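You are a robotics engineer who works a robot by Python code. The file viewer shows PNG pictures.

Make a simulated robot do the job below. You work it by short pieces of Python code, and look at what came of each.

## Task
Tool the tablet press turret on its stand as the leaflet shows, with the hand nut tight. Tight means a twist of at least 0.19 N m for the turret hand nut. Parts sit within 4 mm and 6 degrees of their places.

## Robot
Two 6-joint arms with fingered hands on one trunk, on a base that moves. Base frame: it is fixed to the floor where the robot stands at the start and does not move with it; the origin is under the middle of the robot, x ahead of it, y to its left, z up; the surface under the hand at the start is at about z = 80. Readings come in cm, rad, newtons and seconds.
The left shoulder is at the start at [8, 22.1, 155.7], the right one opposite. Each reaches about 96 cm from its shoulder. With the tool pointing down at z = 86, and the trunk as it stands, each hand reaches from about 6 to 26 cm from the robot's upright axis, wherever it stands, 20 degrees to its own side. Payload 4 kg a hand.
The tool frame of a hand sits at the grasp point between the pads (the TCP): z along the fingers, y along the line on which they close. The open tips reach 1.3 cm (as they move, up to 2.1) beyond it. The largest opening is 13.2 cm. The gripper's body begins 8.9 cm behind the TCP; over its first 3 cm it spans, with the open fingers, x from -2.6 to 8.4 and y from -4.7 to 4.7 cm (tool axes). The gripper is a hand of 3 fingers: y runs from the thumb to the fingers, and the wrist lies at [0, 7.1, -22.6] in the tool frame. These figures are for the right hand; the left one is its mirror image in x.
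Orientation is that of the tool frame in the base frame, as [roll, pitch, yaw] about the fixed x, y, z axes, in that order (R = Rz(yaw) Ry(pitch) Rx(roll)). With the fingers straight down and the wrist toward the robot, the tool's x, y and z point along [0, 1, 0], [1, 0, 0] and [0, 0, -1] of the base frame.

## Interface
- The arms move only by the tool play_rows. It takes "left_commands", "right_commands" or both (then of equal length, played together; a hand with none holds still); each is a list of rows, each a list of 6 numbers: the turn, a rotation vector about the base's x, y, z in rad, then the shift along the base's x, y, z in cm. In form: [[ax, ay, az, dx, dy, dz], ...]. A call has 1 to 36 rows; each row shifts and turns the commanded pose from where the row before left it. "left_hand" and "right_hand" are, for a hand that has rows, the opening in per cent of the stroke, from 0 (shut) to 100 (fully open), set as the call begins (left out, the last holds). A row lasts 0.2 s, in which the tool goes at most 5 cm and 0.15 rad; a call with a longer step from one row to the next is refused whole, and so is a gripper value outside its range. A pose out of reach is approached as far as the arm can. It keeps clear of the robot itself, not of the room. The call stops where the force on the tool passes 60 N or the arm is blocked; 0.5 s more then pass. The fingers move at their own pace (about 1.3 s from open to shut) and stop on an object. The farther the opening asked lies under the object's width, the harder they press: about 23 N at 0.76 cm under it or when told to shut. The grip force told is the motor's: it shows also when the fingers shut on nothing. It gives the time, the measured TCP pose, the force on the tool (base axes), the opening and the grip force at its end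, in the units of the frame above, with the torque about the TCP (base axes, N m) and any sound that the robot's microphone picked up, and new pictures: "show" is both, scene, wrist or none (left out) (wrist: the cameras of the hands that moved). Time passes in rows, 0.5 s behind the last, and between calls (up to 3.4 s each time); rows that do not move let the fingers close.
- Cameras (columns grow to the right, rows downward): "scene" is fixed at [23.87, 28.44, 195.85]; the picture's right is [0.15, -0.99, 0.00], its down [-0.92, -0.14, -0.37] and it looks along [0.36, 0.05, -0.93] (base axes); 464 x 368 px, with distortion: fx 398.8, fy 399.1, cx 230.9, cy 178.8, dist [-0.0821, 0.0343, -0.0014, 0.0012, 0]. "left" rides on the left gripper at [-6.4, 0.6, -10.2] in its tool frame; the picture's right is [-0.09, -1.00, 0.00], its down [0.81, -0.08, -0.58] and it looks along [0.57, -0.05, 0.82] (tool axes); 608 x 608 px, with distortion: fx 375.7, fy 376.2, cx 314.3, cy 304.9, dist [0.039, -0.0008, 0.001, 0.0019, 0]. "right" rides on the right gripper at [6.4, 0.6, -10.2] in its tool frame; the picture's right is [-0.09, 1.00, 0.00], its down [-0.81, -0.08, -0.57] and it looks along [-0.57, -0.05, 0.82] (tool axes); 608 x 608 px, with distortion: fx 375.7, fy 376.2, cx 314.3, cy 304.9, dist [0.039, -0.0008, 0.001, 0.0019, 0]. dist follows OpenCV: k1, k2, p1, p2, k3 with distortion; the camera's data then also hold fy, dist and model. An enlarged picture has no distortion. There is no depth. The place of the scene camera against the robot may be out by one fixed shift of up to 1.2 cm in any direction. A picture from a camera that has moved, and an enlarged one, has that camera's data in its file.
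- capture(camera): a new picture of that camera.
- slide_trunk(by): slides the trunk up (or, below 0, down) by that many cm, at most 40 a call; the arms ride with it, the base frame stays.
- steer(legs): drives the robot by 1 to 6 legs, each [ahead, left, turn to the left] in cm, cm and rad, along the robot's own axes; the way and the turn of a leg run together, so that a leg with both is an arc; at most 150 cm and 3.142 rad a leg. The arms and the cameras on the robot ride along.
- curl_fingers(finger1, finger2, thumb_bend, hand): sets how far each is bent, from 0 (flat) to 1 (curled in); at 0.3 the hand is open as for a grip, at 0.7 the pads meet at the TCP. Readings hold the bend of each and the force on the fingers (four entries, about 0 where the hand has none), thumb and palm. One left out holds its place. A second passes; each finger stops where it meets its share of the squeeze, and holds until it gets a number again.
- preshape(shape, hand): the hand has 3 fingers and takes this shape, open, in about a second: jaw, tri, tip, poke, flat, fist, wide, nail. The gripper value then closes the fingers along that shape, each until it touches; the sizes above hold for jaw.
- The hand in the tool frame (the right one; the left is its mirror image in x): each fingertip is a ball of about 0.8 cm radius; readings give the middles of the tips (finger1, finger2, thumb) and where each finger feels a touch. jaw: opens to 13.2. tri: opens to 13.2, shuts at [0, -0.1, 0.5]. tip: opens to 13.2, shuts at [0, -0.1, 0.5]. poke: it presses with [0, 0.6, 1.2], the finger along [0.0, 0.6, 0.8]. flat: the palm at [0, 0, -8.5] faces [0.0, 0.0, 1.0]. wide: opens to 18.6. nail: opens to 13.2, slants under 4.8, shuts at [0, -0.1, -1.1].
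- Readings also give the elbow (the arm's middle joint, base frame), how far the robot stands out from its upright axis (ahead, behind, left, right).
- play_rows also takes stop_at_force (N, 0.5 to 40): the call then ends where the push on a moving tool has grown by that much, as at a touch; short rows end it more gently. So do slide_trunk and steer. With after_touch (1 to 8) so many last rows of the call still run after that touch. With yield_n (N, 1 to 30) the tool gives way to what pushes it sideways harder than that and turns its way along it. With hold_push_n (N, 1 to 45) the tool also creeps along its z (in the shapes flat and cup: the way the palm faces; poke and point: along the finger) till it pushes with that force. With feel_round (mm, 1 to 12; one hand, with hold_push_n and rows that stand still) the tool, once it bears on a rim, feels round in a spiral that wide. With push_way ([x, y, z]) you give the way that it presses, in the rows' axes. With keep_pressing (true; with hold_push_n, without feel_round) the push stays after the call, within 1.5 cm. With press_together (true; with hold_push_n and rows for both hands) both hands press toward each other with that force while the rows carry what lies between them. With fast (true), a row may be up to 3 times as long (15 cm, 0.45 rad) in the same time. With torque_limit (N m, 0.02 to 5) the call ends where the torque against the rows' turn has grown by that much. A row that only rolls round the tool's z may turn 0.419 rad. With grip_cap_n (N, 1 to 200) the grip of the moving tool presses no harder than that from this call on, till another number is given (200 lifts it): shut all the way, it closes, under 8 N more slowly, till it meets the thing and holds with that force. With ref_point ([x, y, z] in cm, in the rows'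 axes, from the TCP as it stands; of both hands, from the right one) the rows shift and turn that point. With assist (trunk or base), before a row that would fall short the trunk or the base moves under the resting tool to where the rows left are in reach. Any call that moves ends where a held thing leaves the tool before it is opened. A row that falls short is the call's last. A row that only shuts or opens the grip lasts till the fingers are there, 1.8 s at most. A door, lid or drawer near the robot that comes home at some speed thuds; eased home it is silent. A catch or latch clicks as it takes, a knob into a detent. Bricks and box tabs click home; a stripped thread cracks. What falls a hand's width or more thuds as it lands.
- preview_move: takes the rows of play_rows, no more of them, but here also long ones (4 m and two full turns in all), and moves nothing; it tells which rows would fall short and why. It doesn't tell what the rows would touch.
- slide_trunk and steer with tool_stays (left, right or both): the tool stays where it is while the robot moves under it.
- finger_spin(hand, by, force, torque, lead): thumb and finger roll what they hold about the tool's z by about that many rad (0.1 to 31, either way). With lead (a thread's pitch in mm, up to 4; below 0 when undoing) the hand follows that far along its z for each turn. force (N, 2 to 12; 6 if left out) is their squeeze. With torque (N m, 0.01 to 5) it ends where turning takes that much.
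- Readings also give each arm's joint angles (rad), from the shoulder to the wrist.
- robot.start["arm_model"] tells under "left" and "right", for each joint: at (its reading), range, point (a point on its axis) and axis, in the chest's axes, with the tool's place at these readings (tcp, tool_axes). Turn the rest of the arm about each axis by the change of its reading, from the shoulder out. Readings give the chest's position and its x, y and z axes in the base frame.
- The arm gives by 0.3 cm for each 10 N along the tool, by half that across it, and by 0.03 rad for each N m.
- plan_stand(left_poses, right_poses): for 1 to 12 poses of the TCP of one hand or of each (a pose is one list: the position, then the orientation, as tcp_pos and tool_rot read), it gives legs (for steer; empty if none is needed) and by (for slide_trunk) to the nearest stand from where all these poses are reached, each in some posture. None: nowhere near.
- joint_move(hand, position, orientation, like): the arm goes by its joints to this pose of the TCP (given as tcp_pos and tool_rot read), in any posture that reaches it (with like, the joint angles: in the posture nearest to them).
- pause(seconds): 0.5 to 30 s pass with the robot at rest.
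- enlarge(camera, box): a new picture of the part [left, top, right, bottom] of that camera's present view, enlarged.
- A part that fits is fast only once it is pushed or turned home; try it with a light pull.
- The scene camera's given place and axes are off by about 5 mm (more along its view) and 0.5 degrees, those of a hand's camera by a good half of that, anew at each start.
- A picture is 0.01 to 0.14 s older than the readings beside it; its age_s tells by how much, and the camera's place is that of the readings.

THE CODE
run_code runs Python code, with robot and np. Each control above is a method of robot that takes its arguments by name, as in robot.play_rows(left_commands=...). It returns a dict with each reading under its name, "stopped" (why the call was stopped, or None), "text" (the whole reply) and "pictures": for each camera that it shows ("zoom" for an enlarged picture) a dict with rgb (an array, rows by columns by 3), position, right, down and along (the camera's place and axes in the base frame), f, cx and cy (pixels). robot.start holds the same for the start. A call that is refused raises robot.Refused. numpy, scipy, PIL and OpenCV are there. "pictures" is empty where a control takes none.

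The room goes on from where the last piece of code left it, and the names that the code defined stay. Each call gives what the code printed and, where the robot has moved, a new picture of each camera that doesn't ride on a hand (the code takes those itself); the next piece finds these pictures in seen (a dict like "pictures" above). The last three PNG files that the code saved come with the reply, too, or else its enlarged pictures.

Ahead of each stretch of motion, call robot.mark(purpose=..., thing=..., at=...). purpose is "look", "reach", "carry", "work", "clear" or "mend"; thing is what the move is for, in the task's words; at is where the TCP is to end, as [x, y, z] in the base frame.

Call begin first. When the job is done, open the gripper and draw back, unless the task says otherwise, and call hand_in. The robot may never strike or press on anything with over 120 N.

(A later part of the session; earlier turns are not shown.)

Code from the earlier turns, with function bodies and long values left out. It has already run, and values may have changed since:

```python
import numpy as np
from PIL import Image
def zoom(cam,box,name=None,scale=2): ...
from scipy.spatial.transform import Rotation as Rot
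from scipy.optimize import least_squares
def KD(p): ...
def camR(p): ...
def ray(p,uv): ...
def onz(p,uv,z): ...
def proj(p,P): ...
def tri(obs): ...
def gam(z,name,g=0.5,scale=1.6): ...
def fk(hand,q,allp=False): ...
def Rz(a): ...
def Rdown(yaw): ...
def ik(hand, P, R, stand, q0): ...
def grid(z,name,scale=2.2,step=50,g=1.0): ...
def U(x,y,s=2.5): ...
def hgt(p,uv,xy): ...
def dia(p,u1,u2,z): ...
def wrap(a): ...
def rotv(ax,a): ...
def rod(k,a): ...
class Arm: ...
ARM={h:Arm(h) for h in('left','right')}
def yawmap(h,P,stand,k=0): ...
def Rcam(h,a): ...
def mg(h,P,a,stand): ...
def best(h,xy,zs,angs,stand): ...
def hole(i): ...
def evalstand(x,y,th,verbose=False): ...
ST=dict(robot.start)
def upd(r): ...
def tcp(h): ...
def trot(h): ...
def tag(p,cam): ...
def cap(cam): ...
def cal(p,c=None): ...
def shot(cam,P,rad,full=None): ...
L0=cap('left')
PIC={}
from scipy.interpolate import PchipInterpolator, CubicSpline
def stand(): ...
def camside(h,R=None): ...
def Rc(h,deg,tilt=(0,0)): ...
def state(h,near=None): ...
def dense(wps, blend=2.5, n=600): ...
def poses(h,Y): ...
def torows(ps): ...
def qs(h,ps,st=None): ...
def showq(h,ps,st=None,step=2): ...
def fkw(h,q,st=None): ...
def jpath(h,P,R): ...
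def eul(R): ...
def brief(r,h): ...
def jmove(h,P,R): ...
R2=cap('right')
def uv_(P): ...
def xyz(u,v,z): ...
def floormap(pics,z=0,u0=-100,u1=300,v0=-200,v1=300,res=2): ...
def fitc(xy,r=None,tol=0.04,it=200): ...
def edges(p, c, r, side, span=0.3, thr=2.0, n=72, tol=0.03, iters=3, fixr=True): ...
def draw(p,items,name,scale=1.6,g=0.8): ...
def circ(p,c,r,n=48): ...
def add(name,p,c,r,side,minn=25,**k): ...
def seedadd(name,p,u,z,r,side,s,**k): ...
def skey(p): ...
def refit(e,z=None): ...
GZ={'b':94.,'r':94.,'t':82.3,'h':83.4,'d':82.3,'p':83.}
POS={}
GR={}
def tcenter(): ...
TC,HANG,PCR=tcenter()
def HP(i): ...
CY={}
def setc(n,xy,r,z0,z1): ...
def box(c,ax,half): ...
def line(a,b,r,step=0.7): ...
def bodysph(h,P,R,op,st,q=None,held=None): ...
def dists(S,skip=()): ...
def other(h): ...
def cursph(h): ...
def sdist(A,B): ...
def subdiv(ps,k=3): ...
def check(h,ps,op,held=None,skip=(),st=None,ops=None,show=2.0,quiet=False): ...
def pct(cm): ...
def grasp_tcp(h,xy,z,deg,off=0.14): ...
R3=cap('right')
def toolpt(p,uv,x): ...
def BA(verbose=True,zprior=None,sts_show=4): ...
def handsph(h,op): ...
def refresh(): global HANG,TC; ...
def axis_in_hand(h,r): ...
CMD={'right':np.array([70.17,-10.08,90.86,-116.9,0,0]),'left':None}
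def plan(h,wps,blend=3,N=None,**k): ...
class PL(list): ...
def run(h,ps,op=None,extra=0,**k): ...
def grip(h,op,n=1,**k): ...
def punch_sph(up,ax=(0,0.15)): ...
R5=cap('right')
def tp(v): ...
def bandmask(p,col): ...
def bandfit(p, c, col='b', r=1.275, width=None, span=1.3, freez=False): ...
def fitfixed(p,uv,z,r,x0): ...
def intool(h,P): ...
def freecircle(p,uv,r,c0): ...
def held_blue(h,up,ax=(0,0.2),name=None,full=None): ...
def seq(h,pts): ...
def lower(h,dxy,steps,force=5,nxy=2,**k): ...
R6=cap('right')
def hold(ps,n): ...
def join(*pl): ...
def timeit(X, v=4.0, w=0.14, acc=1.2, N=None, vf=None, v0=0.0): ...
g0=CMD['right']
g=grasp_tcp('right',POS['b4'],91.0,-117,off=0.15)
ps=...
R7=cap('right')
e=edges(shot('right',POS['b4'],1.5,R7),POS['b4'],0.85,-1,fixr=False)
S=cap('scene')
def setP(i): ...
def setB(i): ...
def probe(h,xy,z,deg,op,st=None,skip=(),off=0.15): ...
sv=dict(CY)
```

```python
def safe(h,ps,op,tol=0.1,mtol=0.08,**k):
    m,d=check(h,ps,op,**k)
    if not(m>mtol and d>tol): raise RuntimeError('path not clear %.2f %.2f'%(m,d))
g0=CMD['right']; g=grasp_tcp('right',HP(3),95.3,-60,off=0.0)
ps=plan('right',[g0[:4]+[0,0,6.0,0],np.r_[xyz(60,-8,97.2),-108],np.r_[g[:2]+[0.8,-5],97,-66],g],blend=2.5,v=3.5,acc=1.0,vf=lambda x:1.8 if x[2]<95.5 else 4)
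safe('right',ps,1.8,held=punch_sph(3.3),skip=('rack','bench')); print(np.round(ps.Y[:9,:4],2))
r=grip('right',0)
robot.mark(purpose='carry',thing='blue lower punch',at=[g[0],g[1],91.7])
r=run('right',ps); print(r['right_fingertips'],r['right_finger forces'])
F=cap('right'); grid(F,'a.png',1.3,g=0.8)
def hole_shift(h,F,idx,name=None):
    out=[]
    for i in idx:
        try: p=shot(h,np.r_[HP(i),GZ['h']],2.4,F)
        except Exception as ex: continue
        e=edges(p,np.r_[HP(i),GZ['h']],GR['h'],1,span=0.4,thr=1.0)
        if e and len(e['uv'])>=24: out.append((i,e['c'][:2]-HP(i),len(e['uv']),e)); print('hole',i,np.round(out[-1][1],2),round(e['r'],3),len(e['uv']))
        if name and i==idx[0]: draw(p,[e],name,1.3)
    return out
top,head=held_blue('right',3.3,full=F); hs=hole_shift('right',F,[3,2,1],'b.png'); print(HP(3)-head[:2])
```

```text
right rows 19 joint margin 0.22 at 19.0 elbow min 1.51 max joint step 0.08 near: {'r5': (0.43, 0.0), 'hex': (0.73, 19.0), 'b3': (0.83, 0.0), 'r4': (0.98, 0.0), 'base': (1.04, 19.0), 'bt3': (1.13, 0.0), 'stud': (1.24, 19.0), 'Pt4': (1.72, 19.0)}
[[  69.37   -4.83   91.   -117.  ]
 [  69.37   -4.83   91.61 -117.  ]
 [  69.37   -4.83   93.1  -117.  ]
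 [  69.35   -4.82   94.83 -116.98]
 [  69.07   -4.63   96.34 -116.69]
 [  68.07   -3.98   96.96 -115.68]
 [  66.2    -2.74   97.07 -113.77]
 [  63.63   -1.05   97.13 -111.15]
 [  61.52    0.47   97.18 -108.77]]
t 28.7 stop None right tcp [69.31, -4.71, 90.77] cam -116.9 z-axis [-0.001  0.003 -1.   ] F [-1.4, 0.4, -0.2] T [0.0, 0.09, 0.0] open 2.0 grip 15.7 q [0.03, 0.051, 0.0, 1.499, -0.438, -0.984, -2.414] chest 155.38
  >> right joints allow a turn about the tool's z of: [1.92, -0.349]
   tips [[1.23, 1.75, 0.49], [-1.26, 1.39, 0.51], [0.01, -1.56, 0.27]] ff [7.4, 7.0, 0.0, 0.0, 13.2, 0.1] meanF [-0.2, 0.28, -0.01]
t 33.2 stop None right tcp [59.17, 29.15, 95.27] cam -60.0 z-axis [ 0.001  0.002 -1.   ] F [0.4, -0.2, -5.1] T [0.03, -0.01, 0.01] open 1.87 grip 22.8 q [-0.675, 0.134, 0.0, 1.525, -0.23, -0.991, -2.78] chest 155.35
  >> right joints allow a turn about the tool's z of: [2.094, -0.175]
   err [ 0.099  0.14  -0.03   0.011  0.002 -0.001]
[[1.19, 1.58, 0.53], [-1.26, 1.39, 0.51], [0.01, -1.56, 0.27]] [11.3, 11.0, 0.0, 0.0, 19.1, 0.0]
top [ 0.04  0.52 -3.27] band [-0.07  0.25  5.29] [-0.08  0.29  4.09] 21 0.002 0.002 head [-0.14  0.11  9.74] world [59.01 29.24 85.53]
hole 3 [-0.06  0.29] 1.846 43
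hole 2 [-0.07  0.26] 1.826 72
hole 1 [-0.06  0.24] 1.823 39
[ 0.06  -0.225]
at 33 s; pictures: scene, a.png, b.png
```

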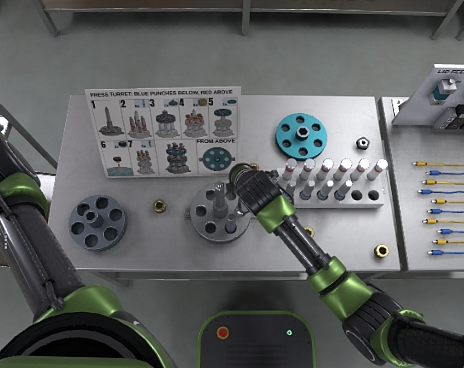

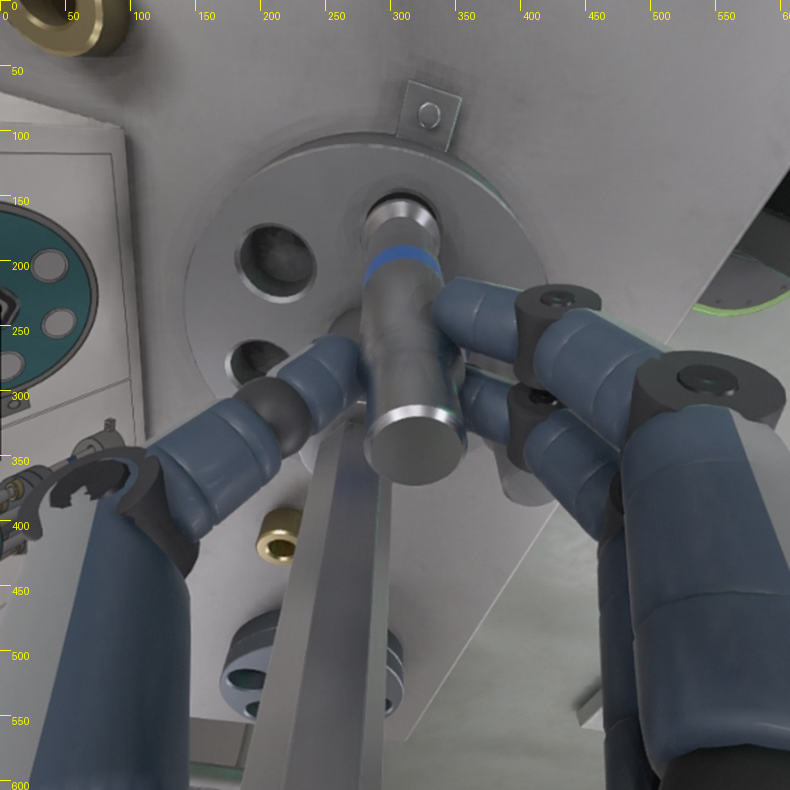

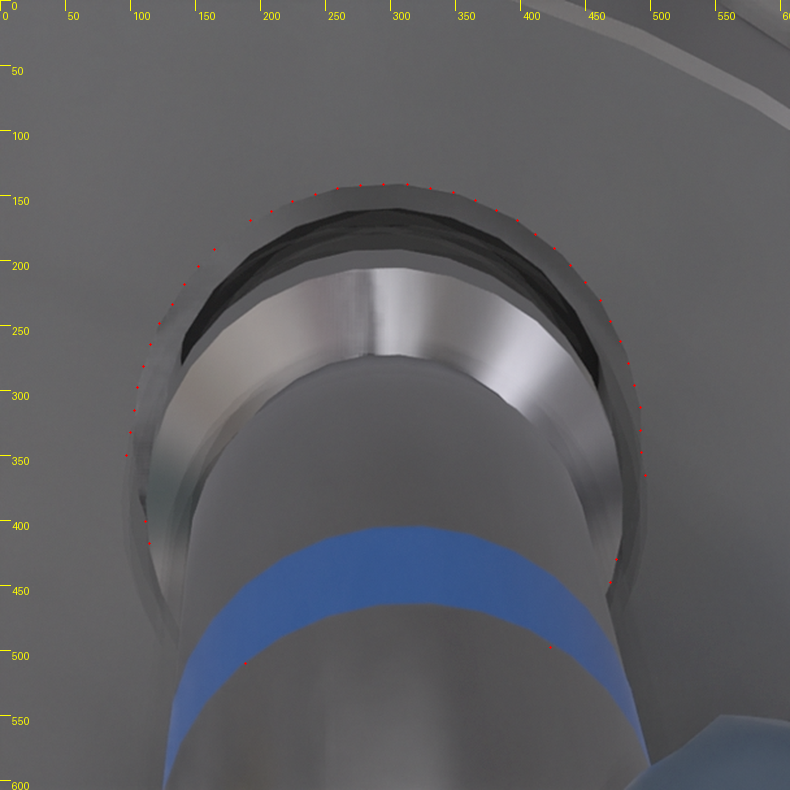

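```python
def lower(h,dxy,steps,force=5,nxy=2,**k):
    c=CMD[h].copy(); z0=tcp(h)[2]; z=c[2]-np.cumsum(steps); pts=[np.r_[c[:2]+np.array(dxy)*min(1,(i+1)/nxy),zz] for i,zz in enumerate(z)]
    r=run(h,seq(h,pts),stop_at_force=force,**k)
    if r['stopped']: CMD[h]=np.r_[c[:2]+np.array(dxy),c[2]-(z0-tcp(h)[2]),c[3:]]
    print('   went down',round(z0-tcp(h)[2],2),'of',round(sum(steps),2)); return r
r=lower('right',(0,0.04),[.3,.4,.3,.3,.4,.5,.5,.4,.25,.15,.15,.15,.15,.15,.15],force=6)
F=cap('right'); top,head=held_blue('right',3.3,full=F); hs=hole_shift('right',F,[3,2],'a.png'); print(top)
```

```text
t 36.6 stop stopped in row 14 (right hand): the force on the tool changed by as much as was asked; the commanded pose now lies on the row's line, as far along as the tool got right tcp [59.12, 29.2, 91.7] cam -60.0 z-axis [ 0.001  0.002 -1.   ] F [0.5, 1.1, -2.5] T [0.02, 0.01, -0.01] open 1.88 grip 23.1 q [-0.677, 0.143, 0.0, 1.41, -0.25, -0.89, -2.747] chest 155.35
  >> right joints allow a turn about the tool's z of: [5.934, -0.175]
  >> stopped in row 14 (right hand): the force on the tool changed by as much as was asked; the commanded pose now lies on the row's line, as far along as the tool got
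   went down 3.57 of 4.25
top [ 0.05  0.27 -3.37] band [-0.1   0.13  5.18] [-0.1   0.15  3.98] 23 0.002 0.002 head [-0.2   0.05  9.63] world [58.99 29.36 82.07]
hole 3 [-0.03  0.3 ] 1.832 49
hole 2 [-0.03  0.28] 1.825 72
[58.903 29.017 95.074]
at 37 s; pictures: scene, a.png
```

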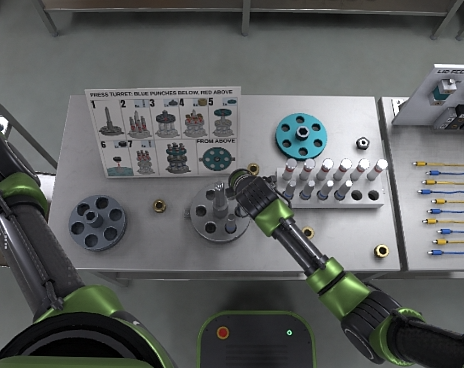

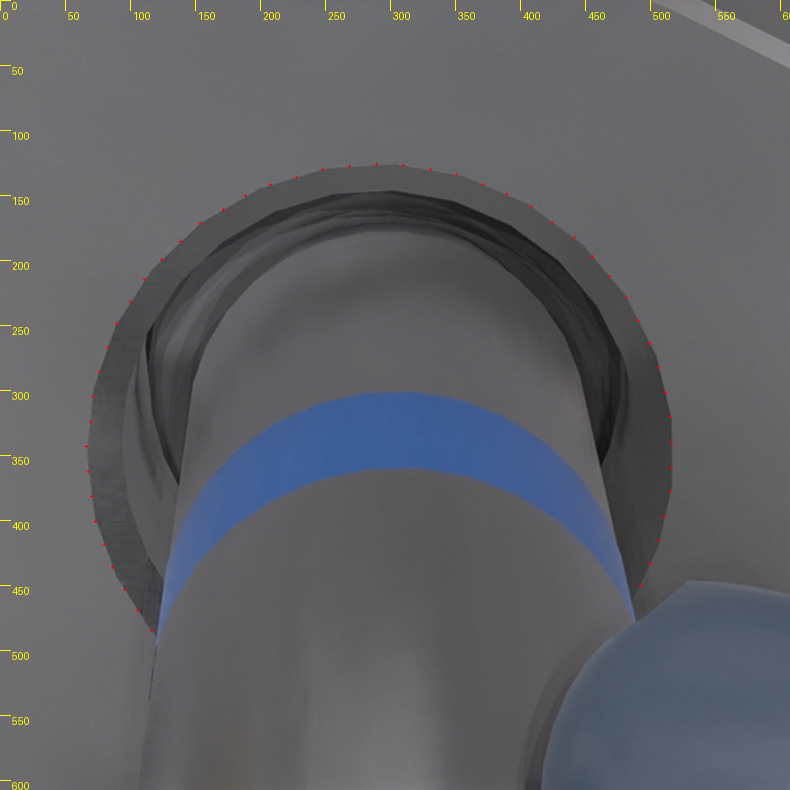

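```python
setP(3)
for deg in range(20,66,5): print(probe('left',POS['b0'],91,deg,4.0,skip=('b0','bt0')),' | ',probe('left',POS['b1'],91,deg,4.0,skip=('b0','bt0','b1','bt1')))
def Yof(h,ps,a0):
    Y=[];a=a0
    for P,R in ps:
        b=a+np.degrees(wrap(np.radians(camside(h,R)-a)))
        for _ in range(12):
            t=Rot.from_matrix(R@Rc(h,b).T).as_rotvec(); b+=np.degrees(t[2])
        a=b; Y.append(np.r_[P,b,t[:2]])
    return np.array(Y)
def jway(h,q0,q1,a0,n=12,st=None,lift=0):
    ps=[fkw(h,q0+(q1-q0)*t,st)[:2] for t in np.linspace(0,1,n+1)]; Y=Yof(h,ps,a0); return Y
gL=grasp_tcp('left',POS['b0'],91.0,40,off=0.15)
q0=np.array(ST['left_joint angles']); q1=ARM['left'].solve(np.r_[58,27,112],Rc('left',30),stand())[0]
Yj=jway('left',q0,q1,-81); print(np.round(Yj,2),q1)
```

```text
20 m0.92 bt1 -0.85 b1 -0.63  |    20 m0.90 bt2 -0.86 b2 -0.63
  25 m0.86 b1 -0.47 bt1 -0.42  |    25 m0.80 b2 -0.48 bt2 -0.43
  30 m0.76 b1 -0.16 bt1 0.01  |    30 m0.69 b2 -0.17 bt2 0.01
  35 m0.66 b1 0.19 bt1 0.42  |    35 m0.58 b2 0.18 bt2 0.41
  40 m0.55 b1 0.55 r1 0.78  |    40 m0.46 b2 0.54 r2 0.78
  45 m0.43 r1 0.48 b1 0.92  |    45 m0.33 r2 0.48 b2 0.91
  50 m0.30 r1 0.26 b1 1.30  |    50 m0.20 r2 0.26 b2 1.28
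  55 m0.17 r1 0.14 r0 1.61  |    55 m0.06 r2 0.14 r1 1.62
  60 m0.04 r1 0.14 r0 1.22  |    60 m-0.08 r2 0.13 r1 1.23
  65 m-0.10 r1 0.25 r0 0.80  |    65 m-0.05 r2 0.24 r1 0.81
[[ 54.35  89.58 113.14 -81.35   0.    -0.  ]
 [ 60.24  88.1  111.58 -73.89   0.17  -0.09]
 [ 65.33  85.61 110.65 -65.35   0.31  -0.17]
 [ 69.46  82.15 110.15 -55.72   0.43  -0.23]
 [ 72.48  77.83 109.9  -45.09   0.53  -0.26]
 [ 74.36  72.75 109.74 -33.76   0.59  -0.27]
 [ 75.11  67.04 109.59 -22.14   0.61  -0.26]
 [ 74.76  60.83 109.41 -10.74   0.59  -0.24]
 [ 73.38  54.23 109.27  -0.07   0.54  -0.21]
 [ 71.    47.37 109.28   9.5    0.44  -0.17]
 [ 67.64  40.42 109.61  17.73   0.32  -0.12]
 [ 63.31  33.56 110.45  24.55   0.17  -0.07]
 [ 58.    27.07 111.96  30.    -0.    -0.  ]] [-0.26   0.097  0.     2.078  0.551 -1.695  2.414]
at 37 s; pictures: none, as the robot has not moved
```

```python
CMD['left']=state('left',near=-81); CMD['left'][4:]=0; CMD['left'][:4]=[54.4,89.63,112.9,-81.45]
gL=grasp_tcp('left',POS['b0'],91.0,42,off=0.15)
wl=[[60,82,113,-58,0.42,-0.23],[64,58,113,-12,0.5,-0.22],[65,33,113,26,0.2,-0.1],gL+[0,0,16,0],gL+[0,0,7,0]]
g0=CMD['right']; wr=[g0[:4]+[0.1,-0.3,6,0],g0[:4]+[0,-6,8,-5],[55,-14,101,-125]]
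def pad(ps,n):
    k=n-(len(ps)-1); o=PL(list(ps)+[ps[-1]]*k); o.Y=np.r_[ps.Y,[ps.Y[-1]]*k] if k else ps.Y; return o
def both(pl,pr):
    n=max(len(pl),len(pr))-1; return pad(pl,n),pad(pr,n)
pL=plan('left',wl,blend=10,v=4.5); pR=hold(plan('right',wr,blend=3,vf=lambda x:1.8 if x[2]<96 else 4),2); pL,pR=both(pL,pR)
check('left',pL,lambda k:max(4.2,13.2-2*k),ops=pR); check('right',pR,3.6,ops=pL); showq('left',pL,step=3)
print(robot.preview_move(left_commands=torows(pL),right_commands=torows(pR))['text'])
```

```text
left rows 25 joint margin nan at 0.0 elbow min nan max joint step 0.26 near: {}
right rows 25 joint margin 0.19 at 7.0 elbow min 1.41 max joint step 0.12 near: {'hex': (0.38, 0.0), 'P3': (0.52, 3.3), 'Pt3': (0.77, 4.7), 'P4': (1.14, 0.0), 'stud': (1.2, 0.0), 'Pt4': (1.43, 0.0)}
[ 54.4  89.6 112.9] -81 [nan nan nan nan nan nan nan] nan
[ 56.   87.4 112.9] -74 [ 0.69  0.91  0.    0.8  -0.46 -2.15 -0.7 ] -0.14
[ 59.5  81.3 113. ] -56 [ 0.58  0.64  0.    1.29 -0.29 -2.22 -0.24] -0.22
[ 62.   69.8 113. ] -34 [ 0.41  0.45  0.    1.61  0.02 -2.27  0.44] -0.27
[ 63.9  56.9 113. ] -13 [ 0.2   0.32  0.    1.82  0.27 -2.14  1.14] -0.14
[ 64.6  43.5 113. ] 8 [-0.02  0.25  0.    1.93  0.43 -1.94  1.75] 0.07
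[ 65.2  30.2 111.7] 28 [-0.26  0.23  0.    1.9   0.41 -1.66  2.25] 0.34
[ 66.   18.4 106.6] 39 [-0.46  0.26  0.    1.7   0.34 -1.36  2.59] 0.41
[66.2 15.7 98.7] 42 [-0.5   0.25  0.    1.47  0.34 -1.11  2.6 ] 0.4
[66.2 15.7 98. ] 42 [-0.5   0.25  0.    1.45  0.35 -1.09  2.59] 0.41
left hand would fall short: row 2, 3, 4, 5, 6, 7, 8, 9, 10, 11, 12, 13, 14, 15, 16, 17, 18, 19, 20, 23, 24 (row 2: joint 5 at its end (1 is at the shoulder); short by 0.9 cm and 0.07 rad; the last pose is in reach with the trunk moved by -5.0 cm; with assist the robot looks for a place from which the rows are in reach)
left fingertips at the last pose, as now bent (base frame): [[61.9, 21.7, 97.7], [60.1, 20.1, 97.7], [71.0, 9.8, 97.8]]
right fingertips at the last pose, as now bent (base frame): [[53.0, -14.0, 100.5], [54.4, -12.1, 100.5], [56.3, -14.8, 100.6]]
at 37 s; pictures: scene
```

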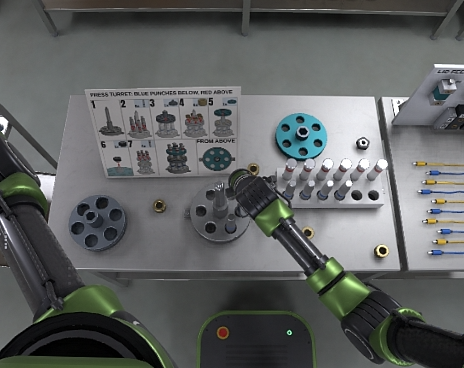

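```python
def wristpath(h,pts,qa,qb,a0,st=None,n=16,q5=None,blend=10):
    # TCP follows the line through pts; the three wrist joints go evenly from qa to qb
    st=st or stand(); X=dense([np.r_[p,0] for p in pts],blend,n=200)[:,:3]; X=X[np.linspace(0,199,n+1).astype(int)]; ps=[]; x=None
    for k,P in enumerate(X):
        t=k/n; w=qa[4:]+(qb[4:]-qa[4:])*t
        if q5: w[1]+=q5*np.sin(np.pi*t)
        def f(x): return fkw(h,np.r_[x[0],x[1],0,x[2],w],st)[0]-P
        x0=(qa+(qb-qa)*t)[[0,1,3]]; x0[2]=max(x0[2],0.6); x=least_squares(f,x0).x; ps.append((P,fkw(h,np.r_[x[0],x[1],0,x[2],w],st)[1]))
    return Yof(h,ps,a0)
q1=ARM['left'].solve(gL[:3]+[0,0,15],Rc('left',42),stand())[0]
Yw=wristpath('left',[CMD['left'][:3],[62,70,114],[65,36,114],gL[:3]+[0,0,15]],q0,q1,-81,q5=0.15); print(np.round(Yw,2))
pL=plan('left',list(Yw[1:])+[gL+[0,0,7,0]],blend=4,v=4.5); pR=hold(plan('right',wr,blend=3,vf=lambda x:1.8 if x[2]<96 else 4),2); pL,pR=both(pL,pR)
check('left',pL,lambda k:max(4.2,13.2-2*k),ops=pR); check('right',pR,3.6,ops=pL); showq('left',pL,step=3)
print(robot.preview_move(left_commands=torows(pL),right_commands=torows(pR))['text'])
```

```text
[[ 54.4   89.63 112.9  -81.36   0.01  -0.01]
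 [ 56.08  85.3  113.14 -77.48   0.     0.07]
 [ 57.75  80.97 113.38 -73.54   0.06   0.12]
 [ 59.51  76.27 113.64 -69.77   0.14   0.15]
 [ 60.94  71.88 113.83 -65.27   0.22   0.17]
 [ 62.02  67.01 113.95 -47.13   0.86  -0.76]
 [ 62.63  62.43 113.99 -37.7    0.88  -0.78]
 [ 63.11  57.42 114.   -28.48   0.87  -0.79]
 [ 63.52  52.79 114.   -18.88   0.83  -0.78]
 [ 63.93  48.15 114.    -9.53   0.78  -0.75]
 [ 64.36  43.15 113.94  -1.1    0.69  -0.72]
 [ 64.75  38.57 113.64   7.22   0.59  -0.67]
 [ 65.11  33.72 112.72  14.41   0.48  -0.59]
 [ 65.39  29.35 111.32  21.55   0.36  -0.47]
 [ 65.68  24.66 109.53  28.02   0.23  -0.34]
 [ 65.94  20.33 107.84  34.96   0.11  -0.18]
 [ 66.22  15.65 106.    41.88  -0.    -0.  ]]
left rows 36 joint margin nan at 0.0 elbow min nan max joint step 0.22 near: {}
right rows 36 joint margin 0.19 at 7.0 elbow min 1.41 max joint step 0.12 near: {'hex': (0.38, 0.0), 'P3': (0.52, 3.3), 'Pt3': (0.77, 4.7), 'P4': (1.14, 0.0), 'stud': (1.2, 0.0), 'Pt4': (1.43, 0.0)}
[ 54.4  89.6 112.9] -81 [nan nan nan nan nan nan nan] nan
[ 56.4  84.5 113.2] -77 [ 0.64  1.02  0.    0.55 -0.5  -2.19 -0.71] -0.18
[ 60.3  73.7 113.8] -67 [ 0.43  0.79  0.    0.99 -0.49 -2.47 -0.37] -0.46
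[ 61.2  70.7 113.9] -59 [ 0.37  0.59  0.    1.39 -0.4  -2.44 -0.16] -0.43
[ 61.6  69.  113.9] -50 [ 0.34  0.34  0.    1.77 -0.29 -2.18  0.06] -0.17
[ 62.   67.3 113.9] -44 [ 0.3   0.09  0.    1.98 -0.23 -1.76  0.25] 0.25
[ 63.   58.8 114. ] -38 [ 0.12 -0.06  0.    2.08 -0.14 -1.55  0.66] 0.45
[ 64.   47.5 114. ] -25 [-0.12 -0.1   0.    2.15 -0.02 -1.45  1.18] 0.42
[ 64.9  36.7 113.3] -1 [-0.31 -0.05  0.    2.14  0.09 -1.38  1.67] 0.43
[ 65.5  27.4 110.6] 23 [-0.42  0.06  0.    2.01  0.19 -1.34  2.11] 0.56
[ 66.   19.4 107.5] 36 [-0.48  0.2   0.    1.79  0.28 -1.31  2.5 ] 0.51
[ 66.2  15.7 103.4] 42 [-0.5   0.26  0.    1.59  0.33 -1.23  2.64] 0.36
[66.2 15.7 98. ] 42 [-0.5   0.25  0.    1.45  0.35 -1.09  2.59] 0.41
[66.2 15.7 98. ] 42 [-0.5   0.25  0.    1.45  0.35 -1.09  2.59] 0.41
left hand would fall short: row 2, 3, 4, 5, 6, 7, 8, 9, 10, 11, 12, 13, 14, 15, 16, 17, 18, 19, 20, 21, 22, 23, 24, 25, 26, 27, 28, 29, 30, 31, 32, 33, 34, 35 (row 2: joint 5 at its end (1 is at the shoulder); short by 1.0 cm and 0.017 rad; the last pose is in reach with the trunk moved by -5.0 cm; with assist the robot looks for a place from which the rows are in reach)
left fingertips at the last pose, as now bent (base frame): [[61.9, 21.7, 97.7], [60.1, 20.1, 97.7], [71.0, 9.8, 97.8]]
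right fingertips at the last pose, as now bent (base frame): [[53.0, -14.0, 100.5], [54.4, -12.1, 100.5], [56.3, -14.8, 100.6]]
at 37 s; pictures: scene
```

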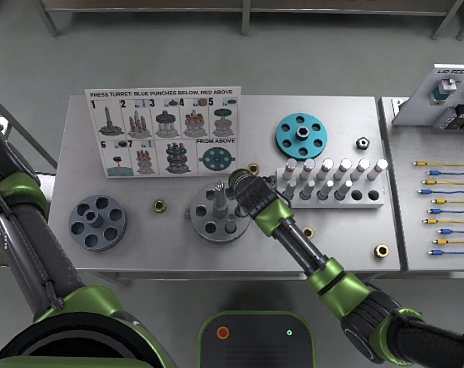

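```python
def jspline(h,Qs,a0,n=20,st=None):
    Qs=np.array(Qs); d=np.r_[0,np.cumsum(np.linalg.norm(np.diff(Qs,axis=0),axis=1))]; f=CubicSpline(d,Qs,bc_type='natural')
    return Yof(h,[fkw(h,f(t),st)[:2] for t in np.linspace(0,d[-1],n+1)],a0)
qm=ARM['left'].solve((71,56,116),Rc('left',-12,(0.56,-0.36)),stand())[0]; print(qm)
Yw=jspline('left',[q0,qm,q1],-81); Yw[:,:3]+=np.outer(np.linspace(1,0,len(Yw)),CMD['left'][:3]-Yw[0,:3]); print(np.round(Yw[::2],2))
pL=plan('left',list(Yw[1:])+[gL+[0,0,7,0]],blend=4,v=4.7); pR=hold(plan('right',wr,blend=3,vf=lambda x:1.8 if x[2]<96 else 4),2); pL,pR=both(pL,pR)
check('left',pL,lambda k:max(4.2,13.2-2*k),ops=pR,show=5); check('right',pR,3.6,ops=pL); showq('left',pL,step=3)
print(robot.preview_move(left_commands=torows(pL),right_commands=torows(pR))['text'])
```

```text
[ 0.114  0.403  0.     1.749  0.187 -1.993  1.11 ]
[[ 54.4   89.63 112.9  -81.35   0.    -0.  ]
 [ 61.45  87.29 112.58 -70.7    0.18  -0.14]
 [ 66.49  82.91 113.31 -59.76   0.33  -0.25]
 [ 69.51  77.02 114.5  -48.51   0.44  -0.33]
 [ 70.86  70.24 115.61 -36.77   0.52  -0.38]
 [ 71.14  63.03 116.19 -24.32   0.56  -0.39]
 [ 71.01  55.48 115.83 -10.98   0.56  -0.36]
 [ 70.85  47.28 114.27   3.05   0.51  -0.29]
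 [ 70.37  37.95 111.72  16.99   0.39  -0.2 ]
 [ 69.01  27.32 108.7   30.1    0.22  -0.1 ]
 [ 66.23  15.77 105.92  42.    -0.    -0.  ]]
left rows 26 joint margin nan at 0.0 elbow min nan max joint step 0.21 near: {'bt0': (3.01, 26.0), 'bt1': (3.09, 26.0), 'r0': (3.89, 26.0), 'r1': (3.93, 26.0)}
right rows 26 joint margin 0.19 at 7.0 elbow min 1.41 max joint step 0.12 near: {'hex': (0.38, 0.0), 'P3': (0.52, 3.3), 'Pt3': (0.77, 4.7), 'P4': (1.14, 0.0), 'stud': (1.2, 0.0), 'Pt4': (1.43, 0.0)}
[ 54.4  89.6 112.9] -81 [nan nan nan nan nan nan nan] nan
[ 58.5  88.5 112.6] -75 [ 0.68  1.06  0.    0.5  -0.41 -2.01 -0.63] 0.0
[ 66.6  82.5 113.4] -57 [ 0.54  0.83  0.    0.96 -0.21 -2.08 -0.17] -0.07
[ 70.7  71.3 115.4] -38 [ 0.36  0.6   0.    1.42  0.01 -2.1   0.4 ] -0.09
[ 71.1  57.9 116. ] -19 [ 0.15  0.42  0.    1.72  0.17 -2.01  1.03] -0.01
[ 70.7  44.6 113.6] 3 [-0.08  0.33  0.    1.79  0.26 -1.81  1.62] 0.2
[ 69.6  31.2 109.8] 24 [-0.28  0.3   0.    1.75  0.3  -1.57  2.14] 0.43
[ 67.1  18.9 106.6] 39 [-0.46  0.28  0.    1.67  0.32 -1.36  2.56] 0.44
[ 66.2  15.7 100.6] 42 [-0.5   0.25  0.    1.52  0.34 -1.16  2.62] 0.38
[66.2 15.7 98. ] 42 [-0.5   0.25  0.    1.45  0.35 -1.09  2.59] 0.41
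left hand would fall short: row 4, 5, 6, 7, 8, 9, 10, 11, 12, 13, 14, 15, 16, 17, 18, 19, 20, 21, 22, 24, 25, 26 (row 4: joint 5 at its end (1 is at the shoulder); short by 3.2 cm and 0.122 rad; the last pose is in reach with the trunk moved by -5.0 cm; with assist the robot looks for a place from which the rows are in reach)
left fingertips at the last pose, as now bent (base frame): [[61.9, 21.7, 97.7], [60.1, 20.1, 97.7], [71.0, 9.8, 97.8]]
right fingertips at the last pose, as now bent (base frame): [[53.0, -14.0, 100.5], [54.4, -12.1, 100.5], [56.3, -14.8, 100.6]]
at 37 s; pictures: scene
```

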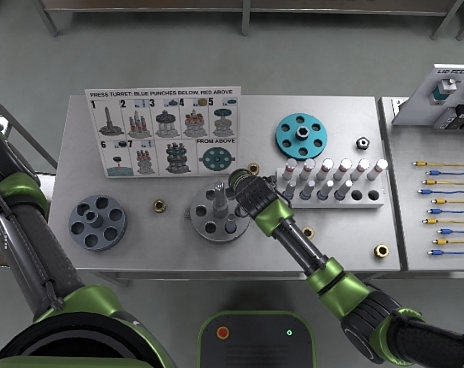

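```python
qm=np.array([0.12,0.36,0,1.66,0.1,-1.62,1.05]); print(fkw('left',qm)[0])
Yw=jspline('left',[q0,qm,q1],-81); Yw[:,:3]+=np.outer(np.linspace(1,0,len(Yw)),CMD['left'][:3]-Yw[0,:3]); print(np.round(Yw[::2],2))
pL=plan('left',list(Yw[1:])+[gL+[0,0,7,0]],blend=4,v=4.7); pR=hold(plan('right',wr,blend=3,vf=lambda x:1.8 if x[2]<96 else 4),2); pL,pR=both(pL,pR)
check('left',pL,lambda k:max(4.2,13.2-2*k),ops=pR,show=8); showq('left',pL,step=3)
print(robot.preview_move(left_commands=torows(pL),right_commands=torows(pR))['text'])
```

```text
[ 75.486  59.387 114.012]
[[ 54.4   89.63 112.9  -81.35   0.    -0.  ]
 [ 61.9   88.59 110.92 -73.63   0.23  -0.18]
 [ 67.87  85.45 110.73 -63.89   0.42  -0.34]
 [ 72.01  80.48 111.72 -51.85   0.58  -0.47]
 [ 74.37  74.14 113.07 -37.63   0.69  -0.55]
 [ 75.36  66.83 114.   -21.93   0.74  -0.57]
 [ 75.5   58.7  113.85  -6.05   0.71  -0.53]
 [ 75.04  49.56 112.4    8.63   0.61  -0.45]
 [ 73.67  39.19 110.07  21.37   0.44  -0.33]
 [ 70.85  27.74 107.65  32.29   0.23  -0.18]
 [ 66.23  15.77 105.92  42.    -0.    -0.  ]]
left rows 29 joint margin nan at 0.0 elbow min nan max joint step 0.18 near: {'bt0': (3.01, 29.0), 'bt1': (3.09, 29.0), 'r0': (3.89, 29.0), 'r1': (3.93, 29.0), 'b0': (5.09, 29.0), 'b1': (5.13, 29.0), 'r2': (6.85, 29.0), 'bt2': (6.93, 29.0), 'leaflet': (7.11, 11.0), 'b2': (7.98, 29.0)}
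[ 54.4  89.6 112.9] -81 [nan nan nan nan nan nan nan] nan
[ 58.4  89.3 111.7] -77 [ 0.68  1.06  0.    0.47 -0.42 -1.95 -0.65] 0.06
[ 66.8  86.1 110.7] -63 [ 0.57  0.85  0.    0.84 -0.28 -1.88 -0.27] 0.13
[ 72.6  79.  112.1] -46 [ 0.43  0.64  0.    1.21 -0.13 -1.79  0.16] 0.21
[ 75.1  68.9 113.8] -31 [ 0.27  0.46  0.    1.5   0.01 -1.7   0.63] 0.31
[ 75.4  57.  113.6] -13 [ 0.08  0.34  0.    1.68  0.12 -1.6   1.15] 0.41
[ 74.3  43.6 111.1] 10 [-0.12  0.29  0.    1.73  0.21 -1.5   1.68] 0.51
[ 71.6  30.3 108.2] 29 [-0.3   0.28  0.    1.7   0.27 -1.4   2.17] 0.61
[ 67.4  18.6 106.2] 40 [-0.46  0.28  0.    1.66  0.31 -1.32  2.57] 0.43
[ 66.2  15.7 100.6] 42 [-0.5   0.25  0.    1.52  0.34 -1.16  2.62] 0.38
[66.2 15.7 98. ] 42 [-0.5   0.25  0.    1.45  0.35 -1.09  2.59] 0.41
every row is in reach
left fingertips at the last pose, as now bent (base frame): [[61.9, 21.6, 97.7], [60.1, 20.0, 97.7], [71.0, 9.8, 97.8]]
right fingertips at the last pose, as now bent (base frame): [[53.0, -14.0, 100.5], [54.4, -12.1, 100.5], [56.3, -14.8, 100.6]]
at 37 s; pictures: scene
```

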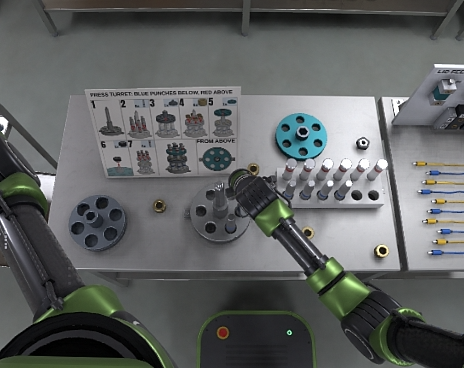

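```python
def run2(pL,pR,opL=None,opR=None,**k):
    a=dict(left_commands=torows(pL),right_commands=torows(pR))
    if opL is not None: a['left_hand']=pct(opL)
    if opR is not None: a['right_hand']=pct(opR)
    r=upd(robot.play_rows(**a,**k))
    for h,ps in(('left',pL),('right',pR)):
        brief(r,h)
        if r['stopped'] or 'short' in r['text']: CMD[h]=state(h,near=ps.Y[-1][3])
        else: CMD[h]=ps.Y[-1].copy(); print('   err',np.round(state(h,near=CMD[h][3])-CMD[h],3))
    return r
robot.mark(purpose='reach',thing='blue lower punch',at=list(gL[:3]))
r=run2(pL,pR,4.2,3.6)
L3=cap('left'); grid(L3,'a.png',1.6,g=0.8); R8=cap('right'); grid(R8,'b.png',1.3,g=0.8)
```

```text
t 43.6 stop None left tcp [65.91, 15.47, 98.32] cam 42.1 z-axis [-0.001  0.001 -1.   ] F [0.0, 0.0, 0.1] T [0.01, -0.04, -0.01] open 4.16 grip 0.1 q [-0.508, 0.244, 0.0, 1.468, 0.339, -1.094, 2.601] chest 155.42
  >> left joints allow a turn about the tool's z of: [1.92, -0.175]
  >> right joints allow a turn about the tool's z of: [1.222, -0.175]
   err [-0.309 -0.184  0.32   0.089  0.001  0.001]
t 43.6 stop None right tcp [55.13, -13.76, 100.91] cam -125.1 z-axis [ 0.005  0.005 -1.   ] F [0.1, -0.4, -0.2] T [0.0, 0.0, -0.03] open 3.79 grip 0.1 q [0.278, -0.319, 0.0, 2.145, -0.321, -1.201, -2.635] chest 155.42
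  >> left joints allow a turn about the tool's z of: [1.92, -0.175]
  >> right joints allow a turn about the tool's z of: [1.222, -0.175]
   err [ 0.13   0.24  -0.09  -0.077  0.005 -0.005]
at 44 s; pictures: scene, a.png, b.png
```

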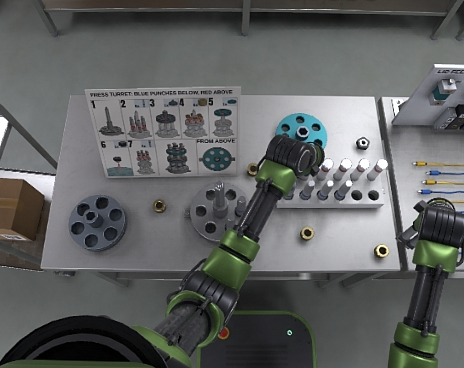

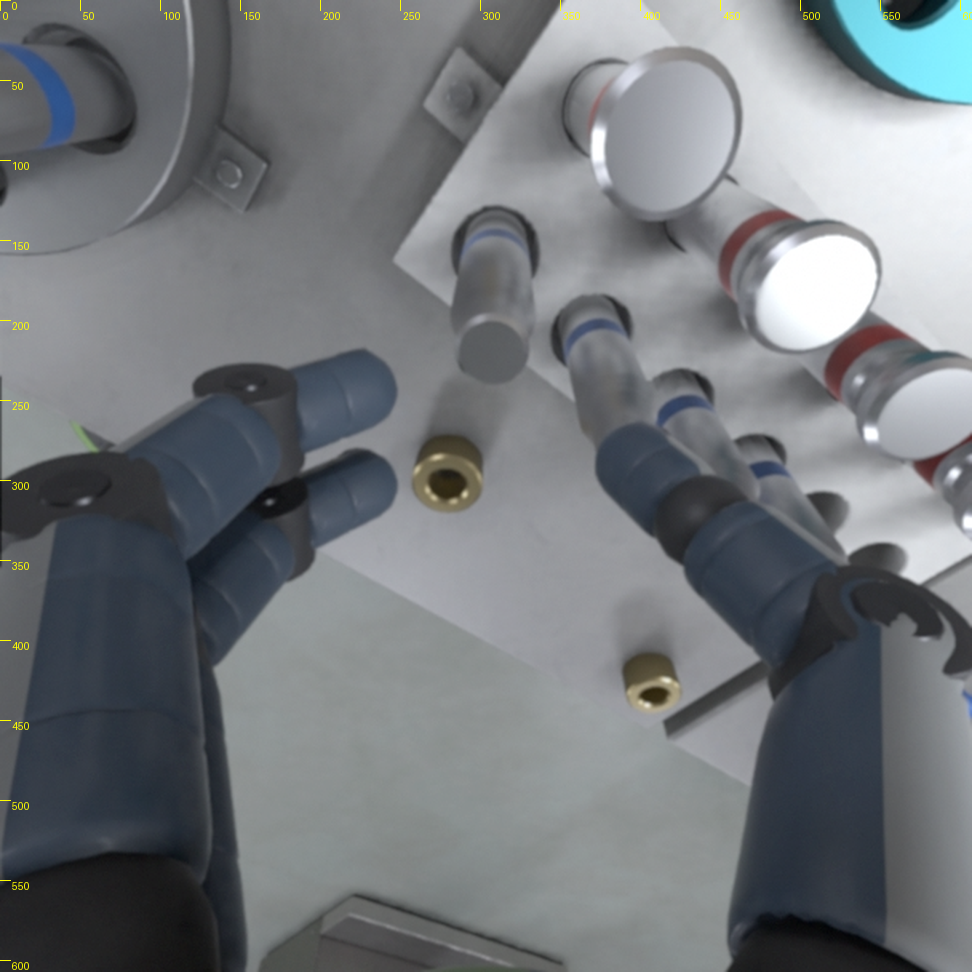

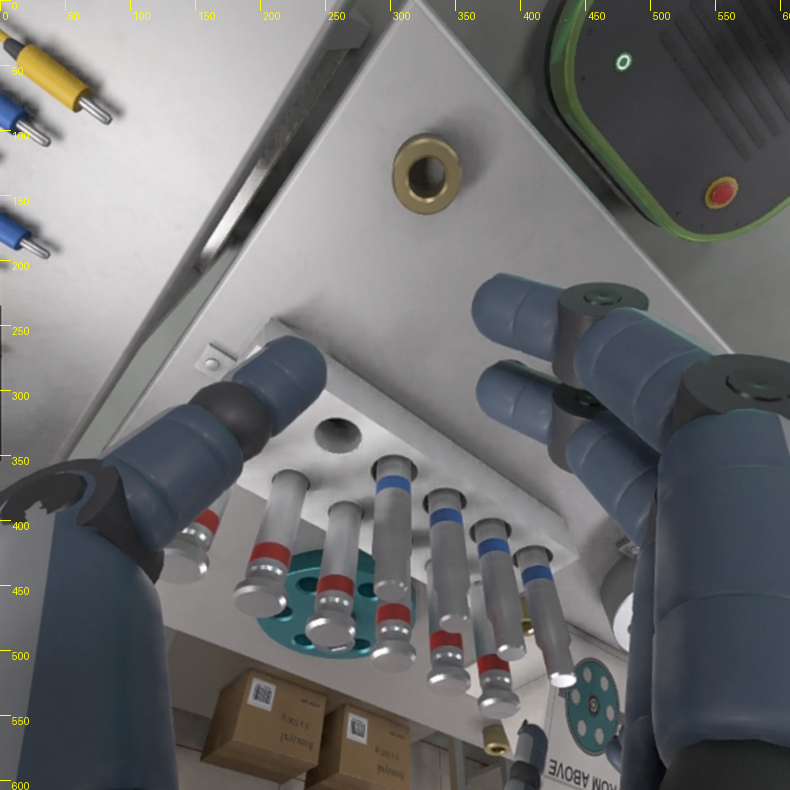

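```python
import re
def autoadd(h,F,names,minn=35):
    its=[]
    for n in names:
        g=n[0]; c=POS[n]
        try: p=shot(h,c,GR[g]+0.7,F)
        except Exception as ex: print(n,'no shot'); continue
        its.append(add(n,p,c,GR[g],1 if g in'htp' else -1,span=0.4 if g!='d' else 0.3,thr=1.2,minn=minn))
    return its
its=autoadd('left',L3,['b0','r0','r1','r2','d2','d3'])
autoadd('right',R8,['d3'])
# die table pockets from the scene and the left camera
p=PIC['s_dt']; PK={}
for i,u in enumerate([(547,222),(279,314),(197,577),(391,752),(665,652),(739,387)]): PK[i]=seedadd('p%d'%i,p,u,83.3,2.15,1,2.5,span=0.35)
GZ['p']=83.3
for i in range(6):
    if PK[i]: add('p%d'%i,PIC['l0_dt'],PK[i]['c'],PK[i]['r'],1,span=0.6,thr=1.0)
def tips_overlay(h,F,name):
    its=[]; q=cal(F)
    for t in ST[h+'_fingertips']:
        c=F['tcp']+F['Rt']@np.array(t); dd=c-q['position']; dd/=np.linalg.norm(dd); a=np.cross(dd,[0,0,1]); a/=np.linalg.norm(a); b2=np.cross(dd,a)
        its.append(np.array([c+0.8*(a*np.cos(k)+b2*np.sin(k)) for k in np.arange(0,6.28,.15)]))
    z=tag(zoom(h,[170,170,450,360]),h); draw(z,[proj(cal(z),a) for a in its],name,1.8)
BA(); tips_overlay('left',L3,'a.png'); tips_overlay('right',R8,'b.png')
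```

```text
b0 left [66.05 15.9  94.3 ] 0.822 57
r0 left [71.81 16.76 94.3 ] 1.305 72
r1 left [72.54 11.77 94.3 ] 1.307 72
r2 left [73.28  6.77 94.3 ] 1.309 72
d2 left [55.89  8.83 82.78] 1.718 61
d3 left [ 53.74 -13.1   82.78] 1.724 72
d3 right [ 53.79 -13.52  82.78] 1.745 68
p0 scene [55.3  70.45 83.3 ] 2.088 64
p1 scene [52.41 75.49 83.3 ] 2.09 50
p2 scene [46.6  75.52 83.3 ] 2.094 66
p3 scene [43.67 70.5  83.3 ] 2.093 68
p4 scene [46.55 65.47 83.3 ] 2.089 62
p5 scene [52.37 65.43 83.3 ] 2.092 58
p0 left [55.56 70.88 83.3 ] 2.097 66
p1 left [52.69 75.95 83.3 ] 2.097 68
p2 left [46.88 75.98 83.3 ] 2.097 52
p3 left [43.93 70.96 83.3 ] 2.095 48
p4 left [46.81 65.9  83.3 ] 2.095 61
p5 left [52.61 65.86 83.3 ] 2.097 62
scene [ 0.52 -0.83  0.27] [-1.6 -7.5  6.2] sd [0.15 0.17 0.22] [1.2 1.4 1.3]
left [-0.09 -0.09 -0.2 ] [-3.2 -2.7  1.1] sd [0.06 0.07 0.18] [2.  2.2 2.2]
right [-0.31  0.11  0.23] [-4.4 -2.4 -2.1] sd [0.06 0.05 0.18] [1.4 1.4 1.5]
b z 94.09 sd [0.18] r 0.85 [('b0', 66.12, 15.78), ('b1', 66.89, 10.64), ('b2', 67.66, 5.51), ('b3', 68.44, 0.38), ('b4', 69.21, -4.75), ('b5', 69.98, -9.87)] sd [0.04 0.04]
d z 82.58 sd [0.18] r 1.741 [('d0', 57.54, 53.41), ('d1', 73.7, 27.09), ('d2', 55.94, 8.65), ('d3', 53.85, -13.53)] sd [0.08 0.13]
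h z 83.77 sd [0.18] r 1.828 [('h0', 57.36, 40.52), ('h1', 62.75, 38.4), ('h2', 63.61, 32.67), ('h3', 59.08, 29.06), ('h4', 53.69, 31.18), ('h5', 52.83, 36.91)] sd [0.07 0.07]
p z 83.69 sd [0.25] r 2.083 [('p0', 55.2, 70.29), ('p1', 52.33, 75.32), ('p2', 46.55, 75.35), ('p3', 43.62, 70.36), ('p4', 46.49, 65.34), ('p5', 52.27, 65.3)] sd [0.1  0.13]
r z 94.09 sd [0.18] r 1.348 [('r0', 72.04, 16.67), ('r1', 72.81, 11.54), ('r2', 73.58, 6.4), ('r3', 74.36, 1.27), ('r4', 75.14, -3.86), ('r5', 75.91, -8.99)] sd [0.04 0.04]
t z 82.4 sd [0.19] r 1.505 [('t0', 93.46, 14.18), ('t1', 89.75, 18.63), ('t2', 84.05, 17.65), ('t3', 82.05, 12.22), ('t4', 85.76, 7.77), ('t5', 91.46, 8.75)] sd [0.06 0.05]
right [53.8 31.2 95.2] [ 0.01  0.01 -0.01] [-0.4 -0.2 -0. ]
left [65.9 15.5 98.3] [-0.   -0.    0.01] [-0.  -0.  -0.5]
right [ 55.1 -13.8 100.9] [ 0.02 -0.01 -0.  ] [0.3 0.9 0.2]
left [ 53.   68.4 113. ] [-0.19 -0.3  -0.  ] [ 0.5 -0.2  0.9]
rms 0.212854690093639 [(0.59, 't4', 'right'), (0.56, 't5', 'right'), (0.52, 'b5', 'right')]
at 44 s; pictures: a.png, b.png
```

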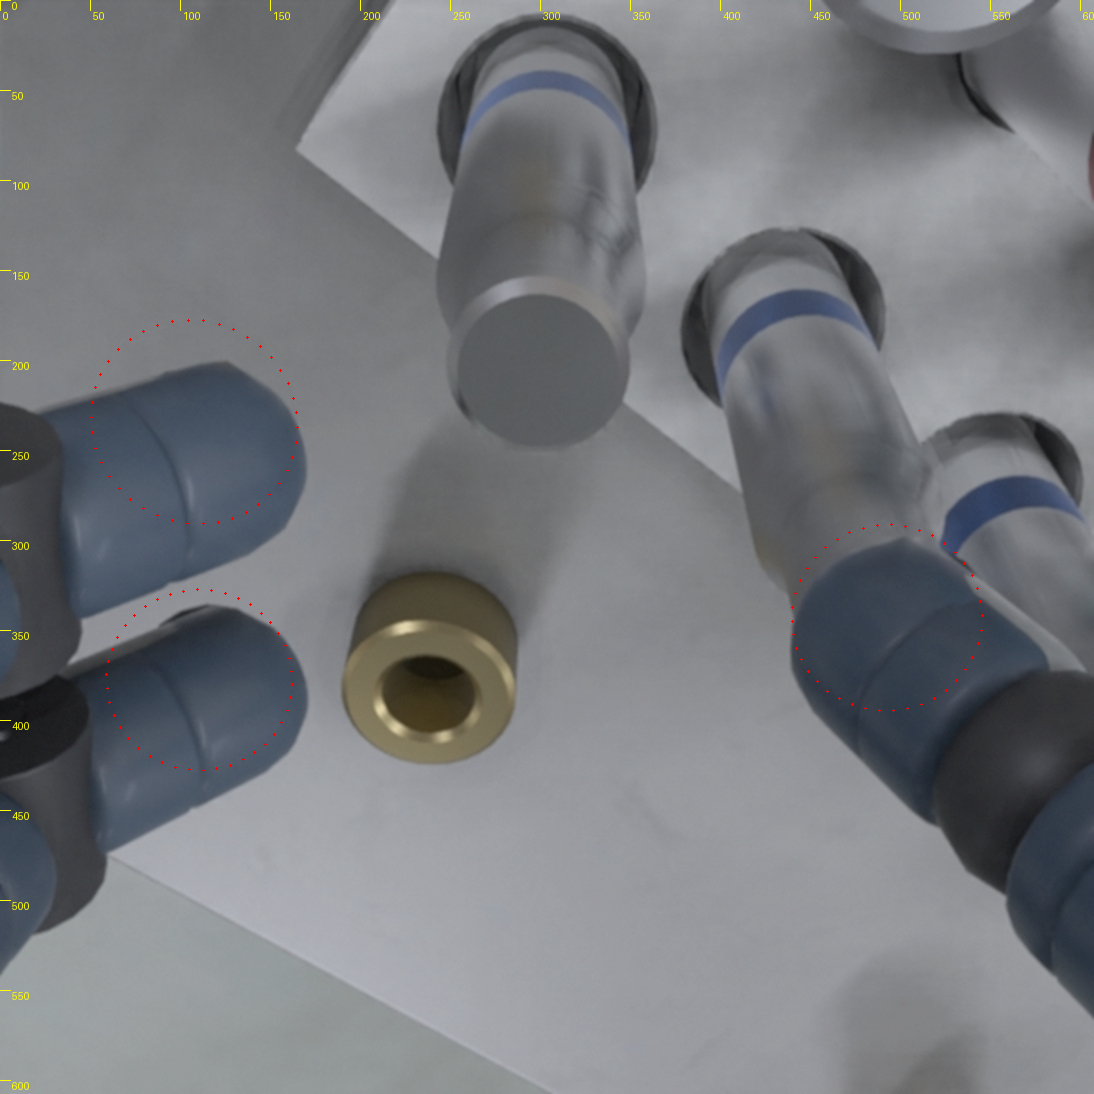

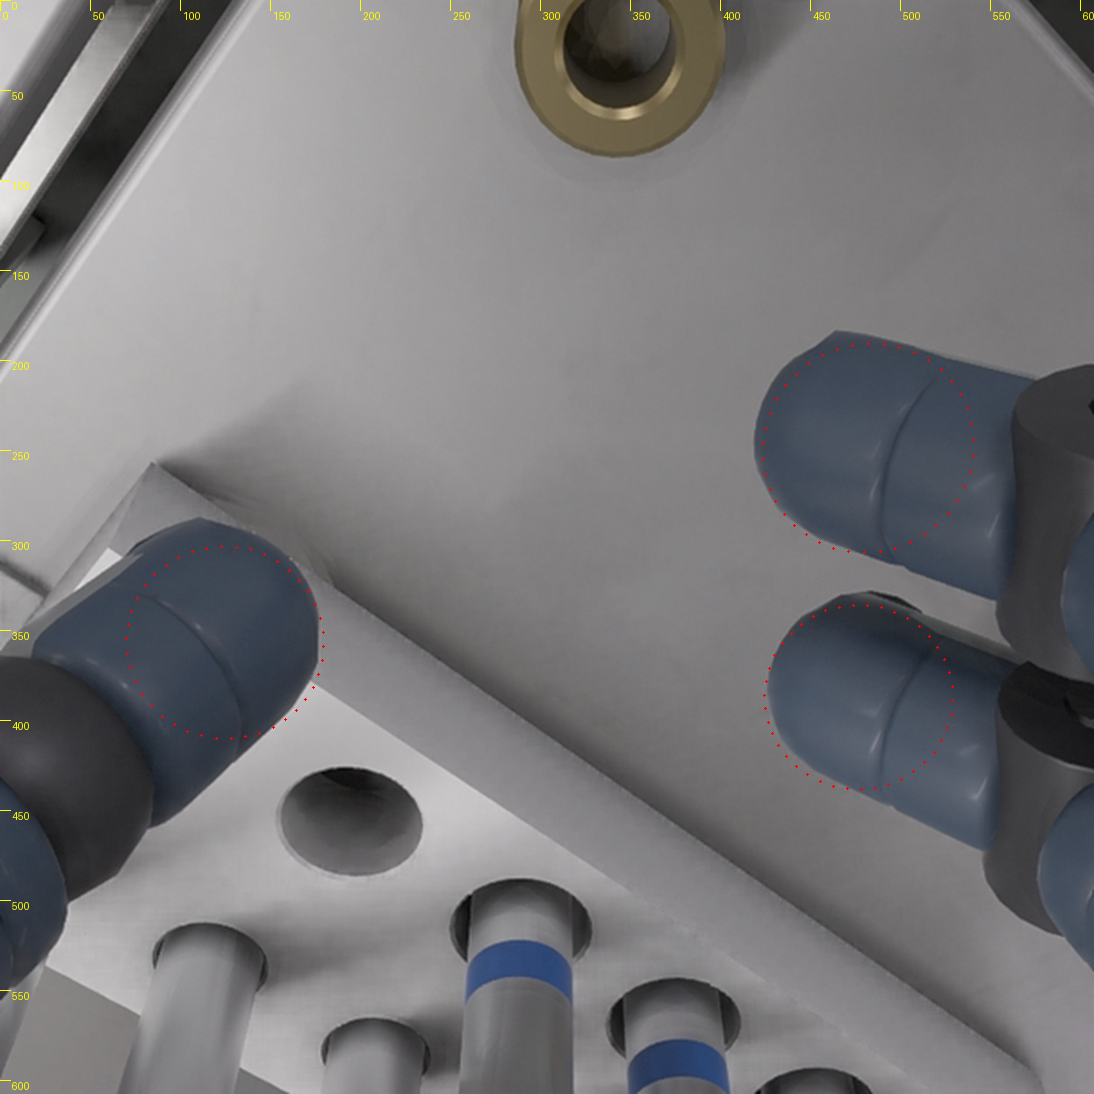

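```python
ref=[toolpt(R3,U(*u,1.6),x) for u,x in[((762,367),2.1),((945,472),2.2),((735,487),-0.3)]]+[toolpt(R2,U(1075,405,1.8),2.1)]
print(np.array(ref))
za=tag(zoom('left',[0,215,215,345]),'left'); grid(za,'a.png',1.8,g=0.7)
Image.fromarray(L0['rgb'][190:350,0:130]).resize((780,960),Image.BICUBIC).save('b.png')
Image.fromarray(R3['rgb'][200:350,430:608]).resize((1068,900),Image.BICUBIC).save('c.png'); print(ST['left_fingertips'],ST['left_bend'])
```

```text
[[ 2.1    4.217 -1.289]
 [ 2.2    4.985 -4.472]
 [-0.3    4.188 -1.06 ]
 [ 2.1    6.681 -1.901]]
[[-1.22, 2.85, 0.51], [1.21, 2.91, 0.42], [0.01, -3.0, 0.4]] [0.57, 0.57, 0.58]
at 44 s; pictures: a.png, b.png, c.png
```

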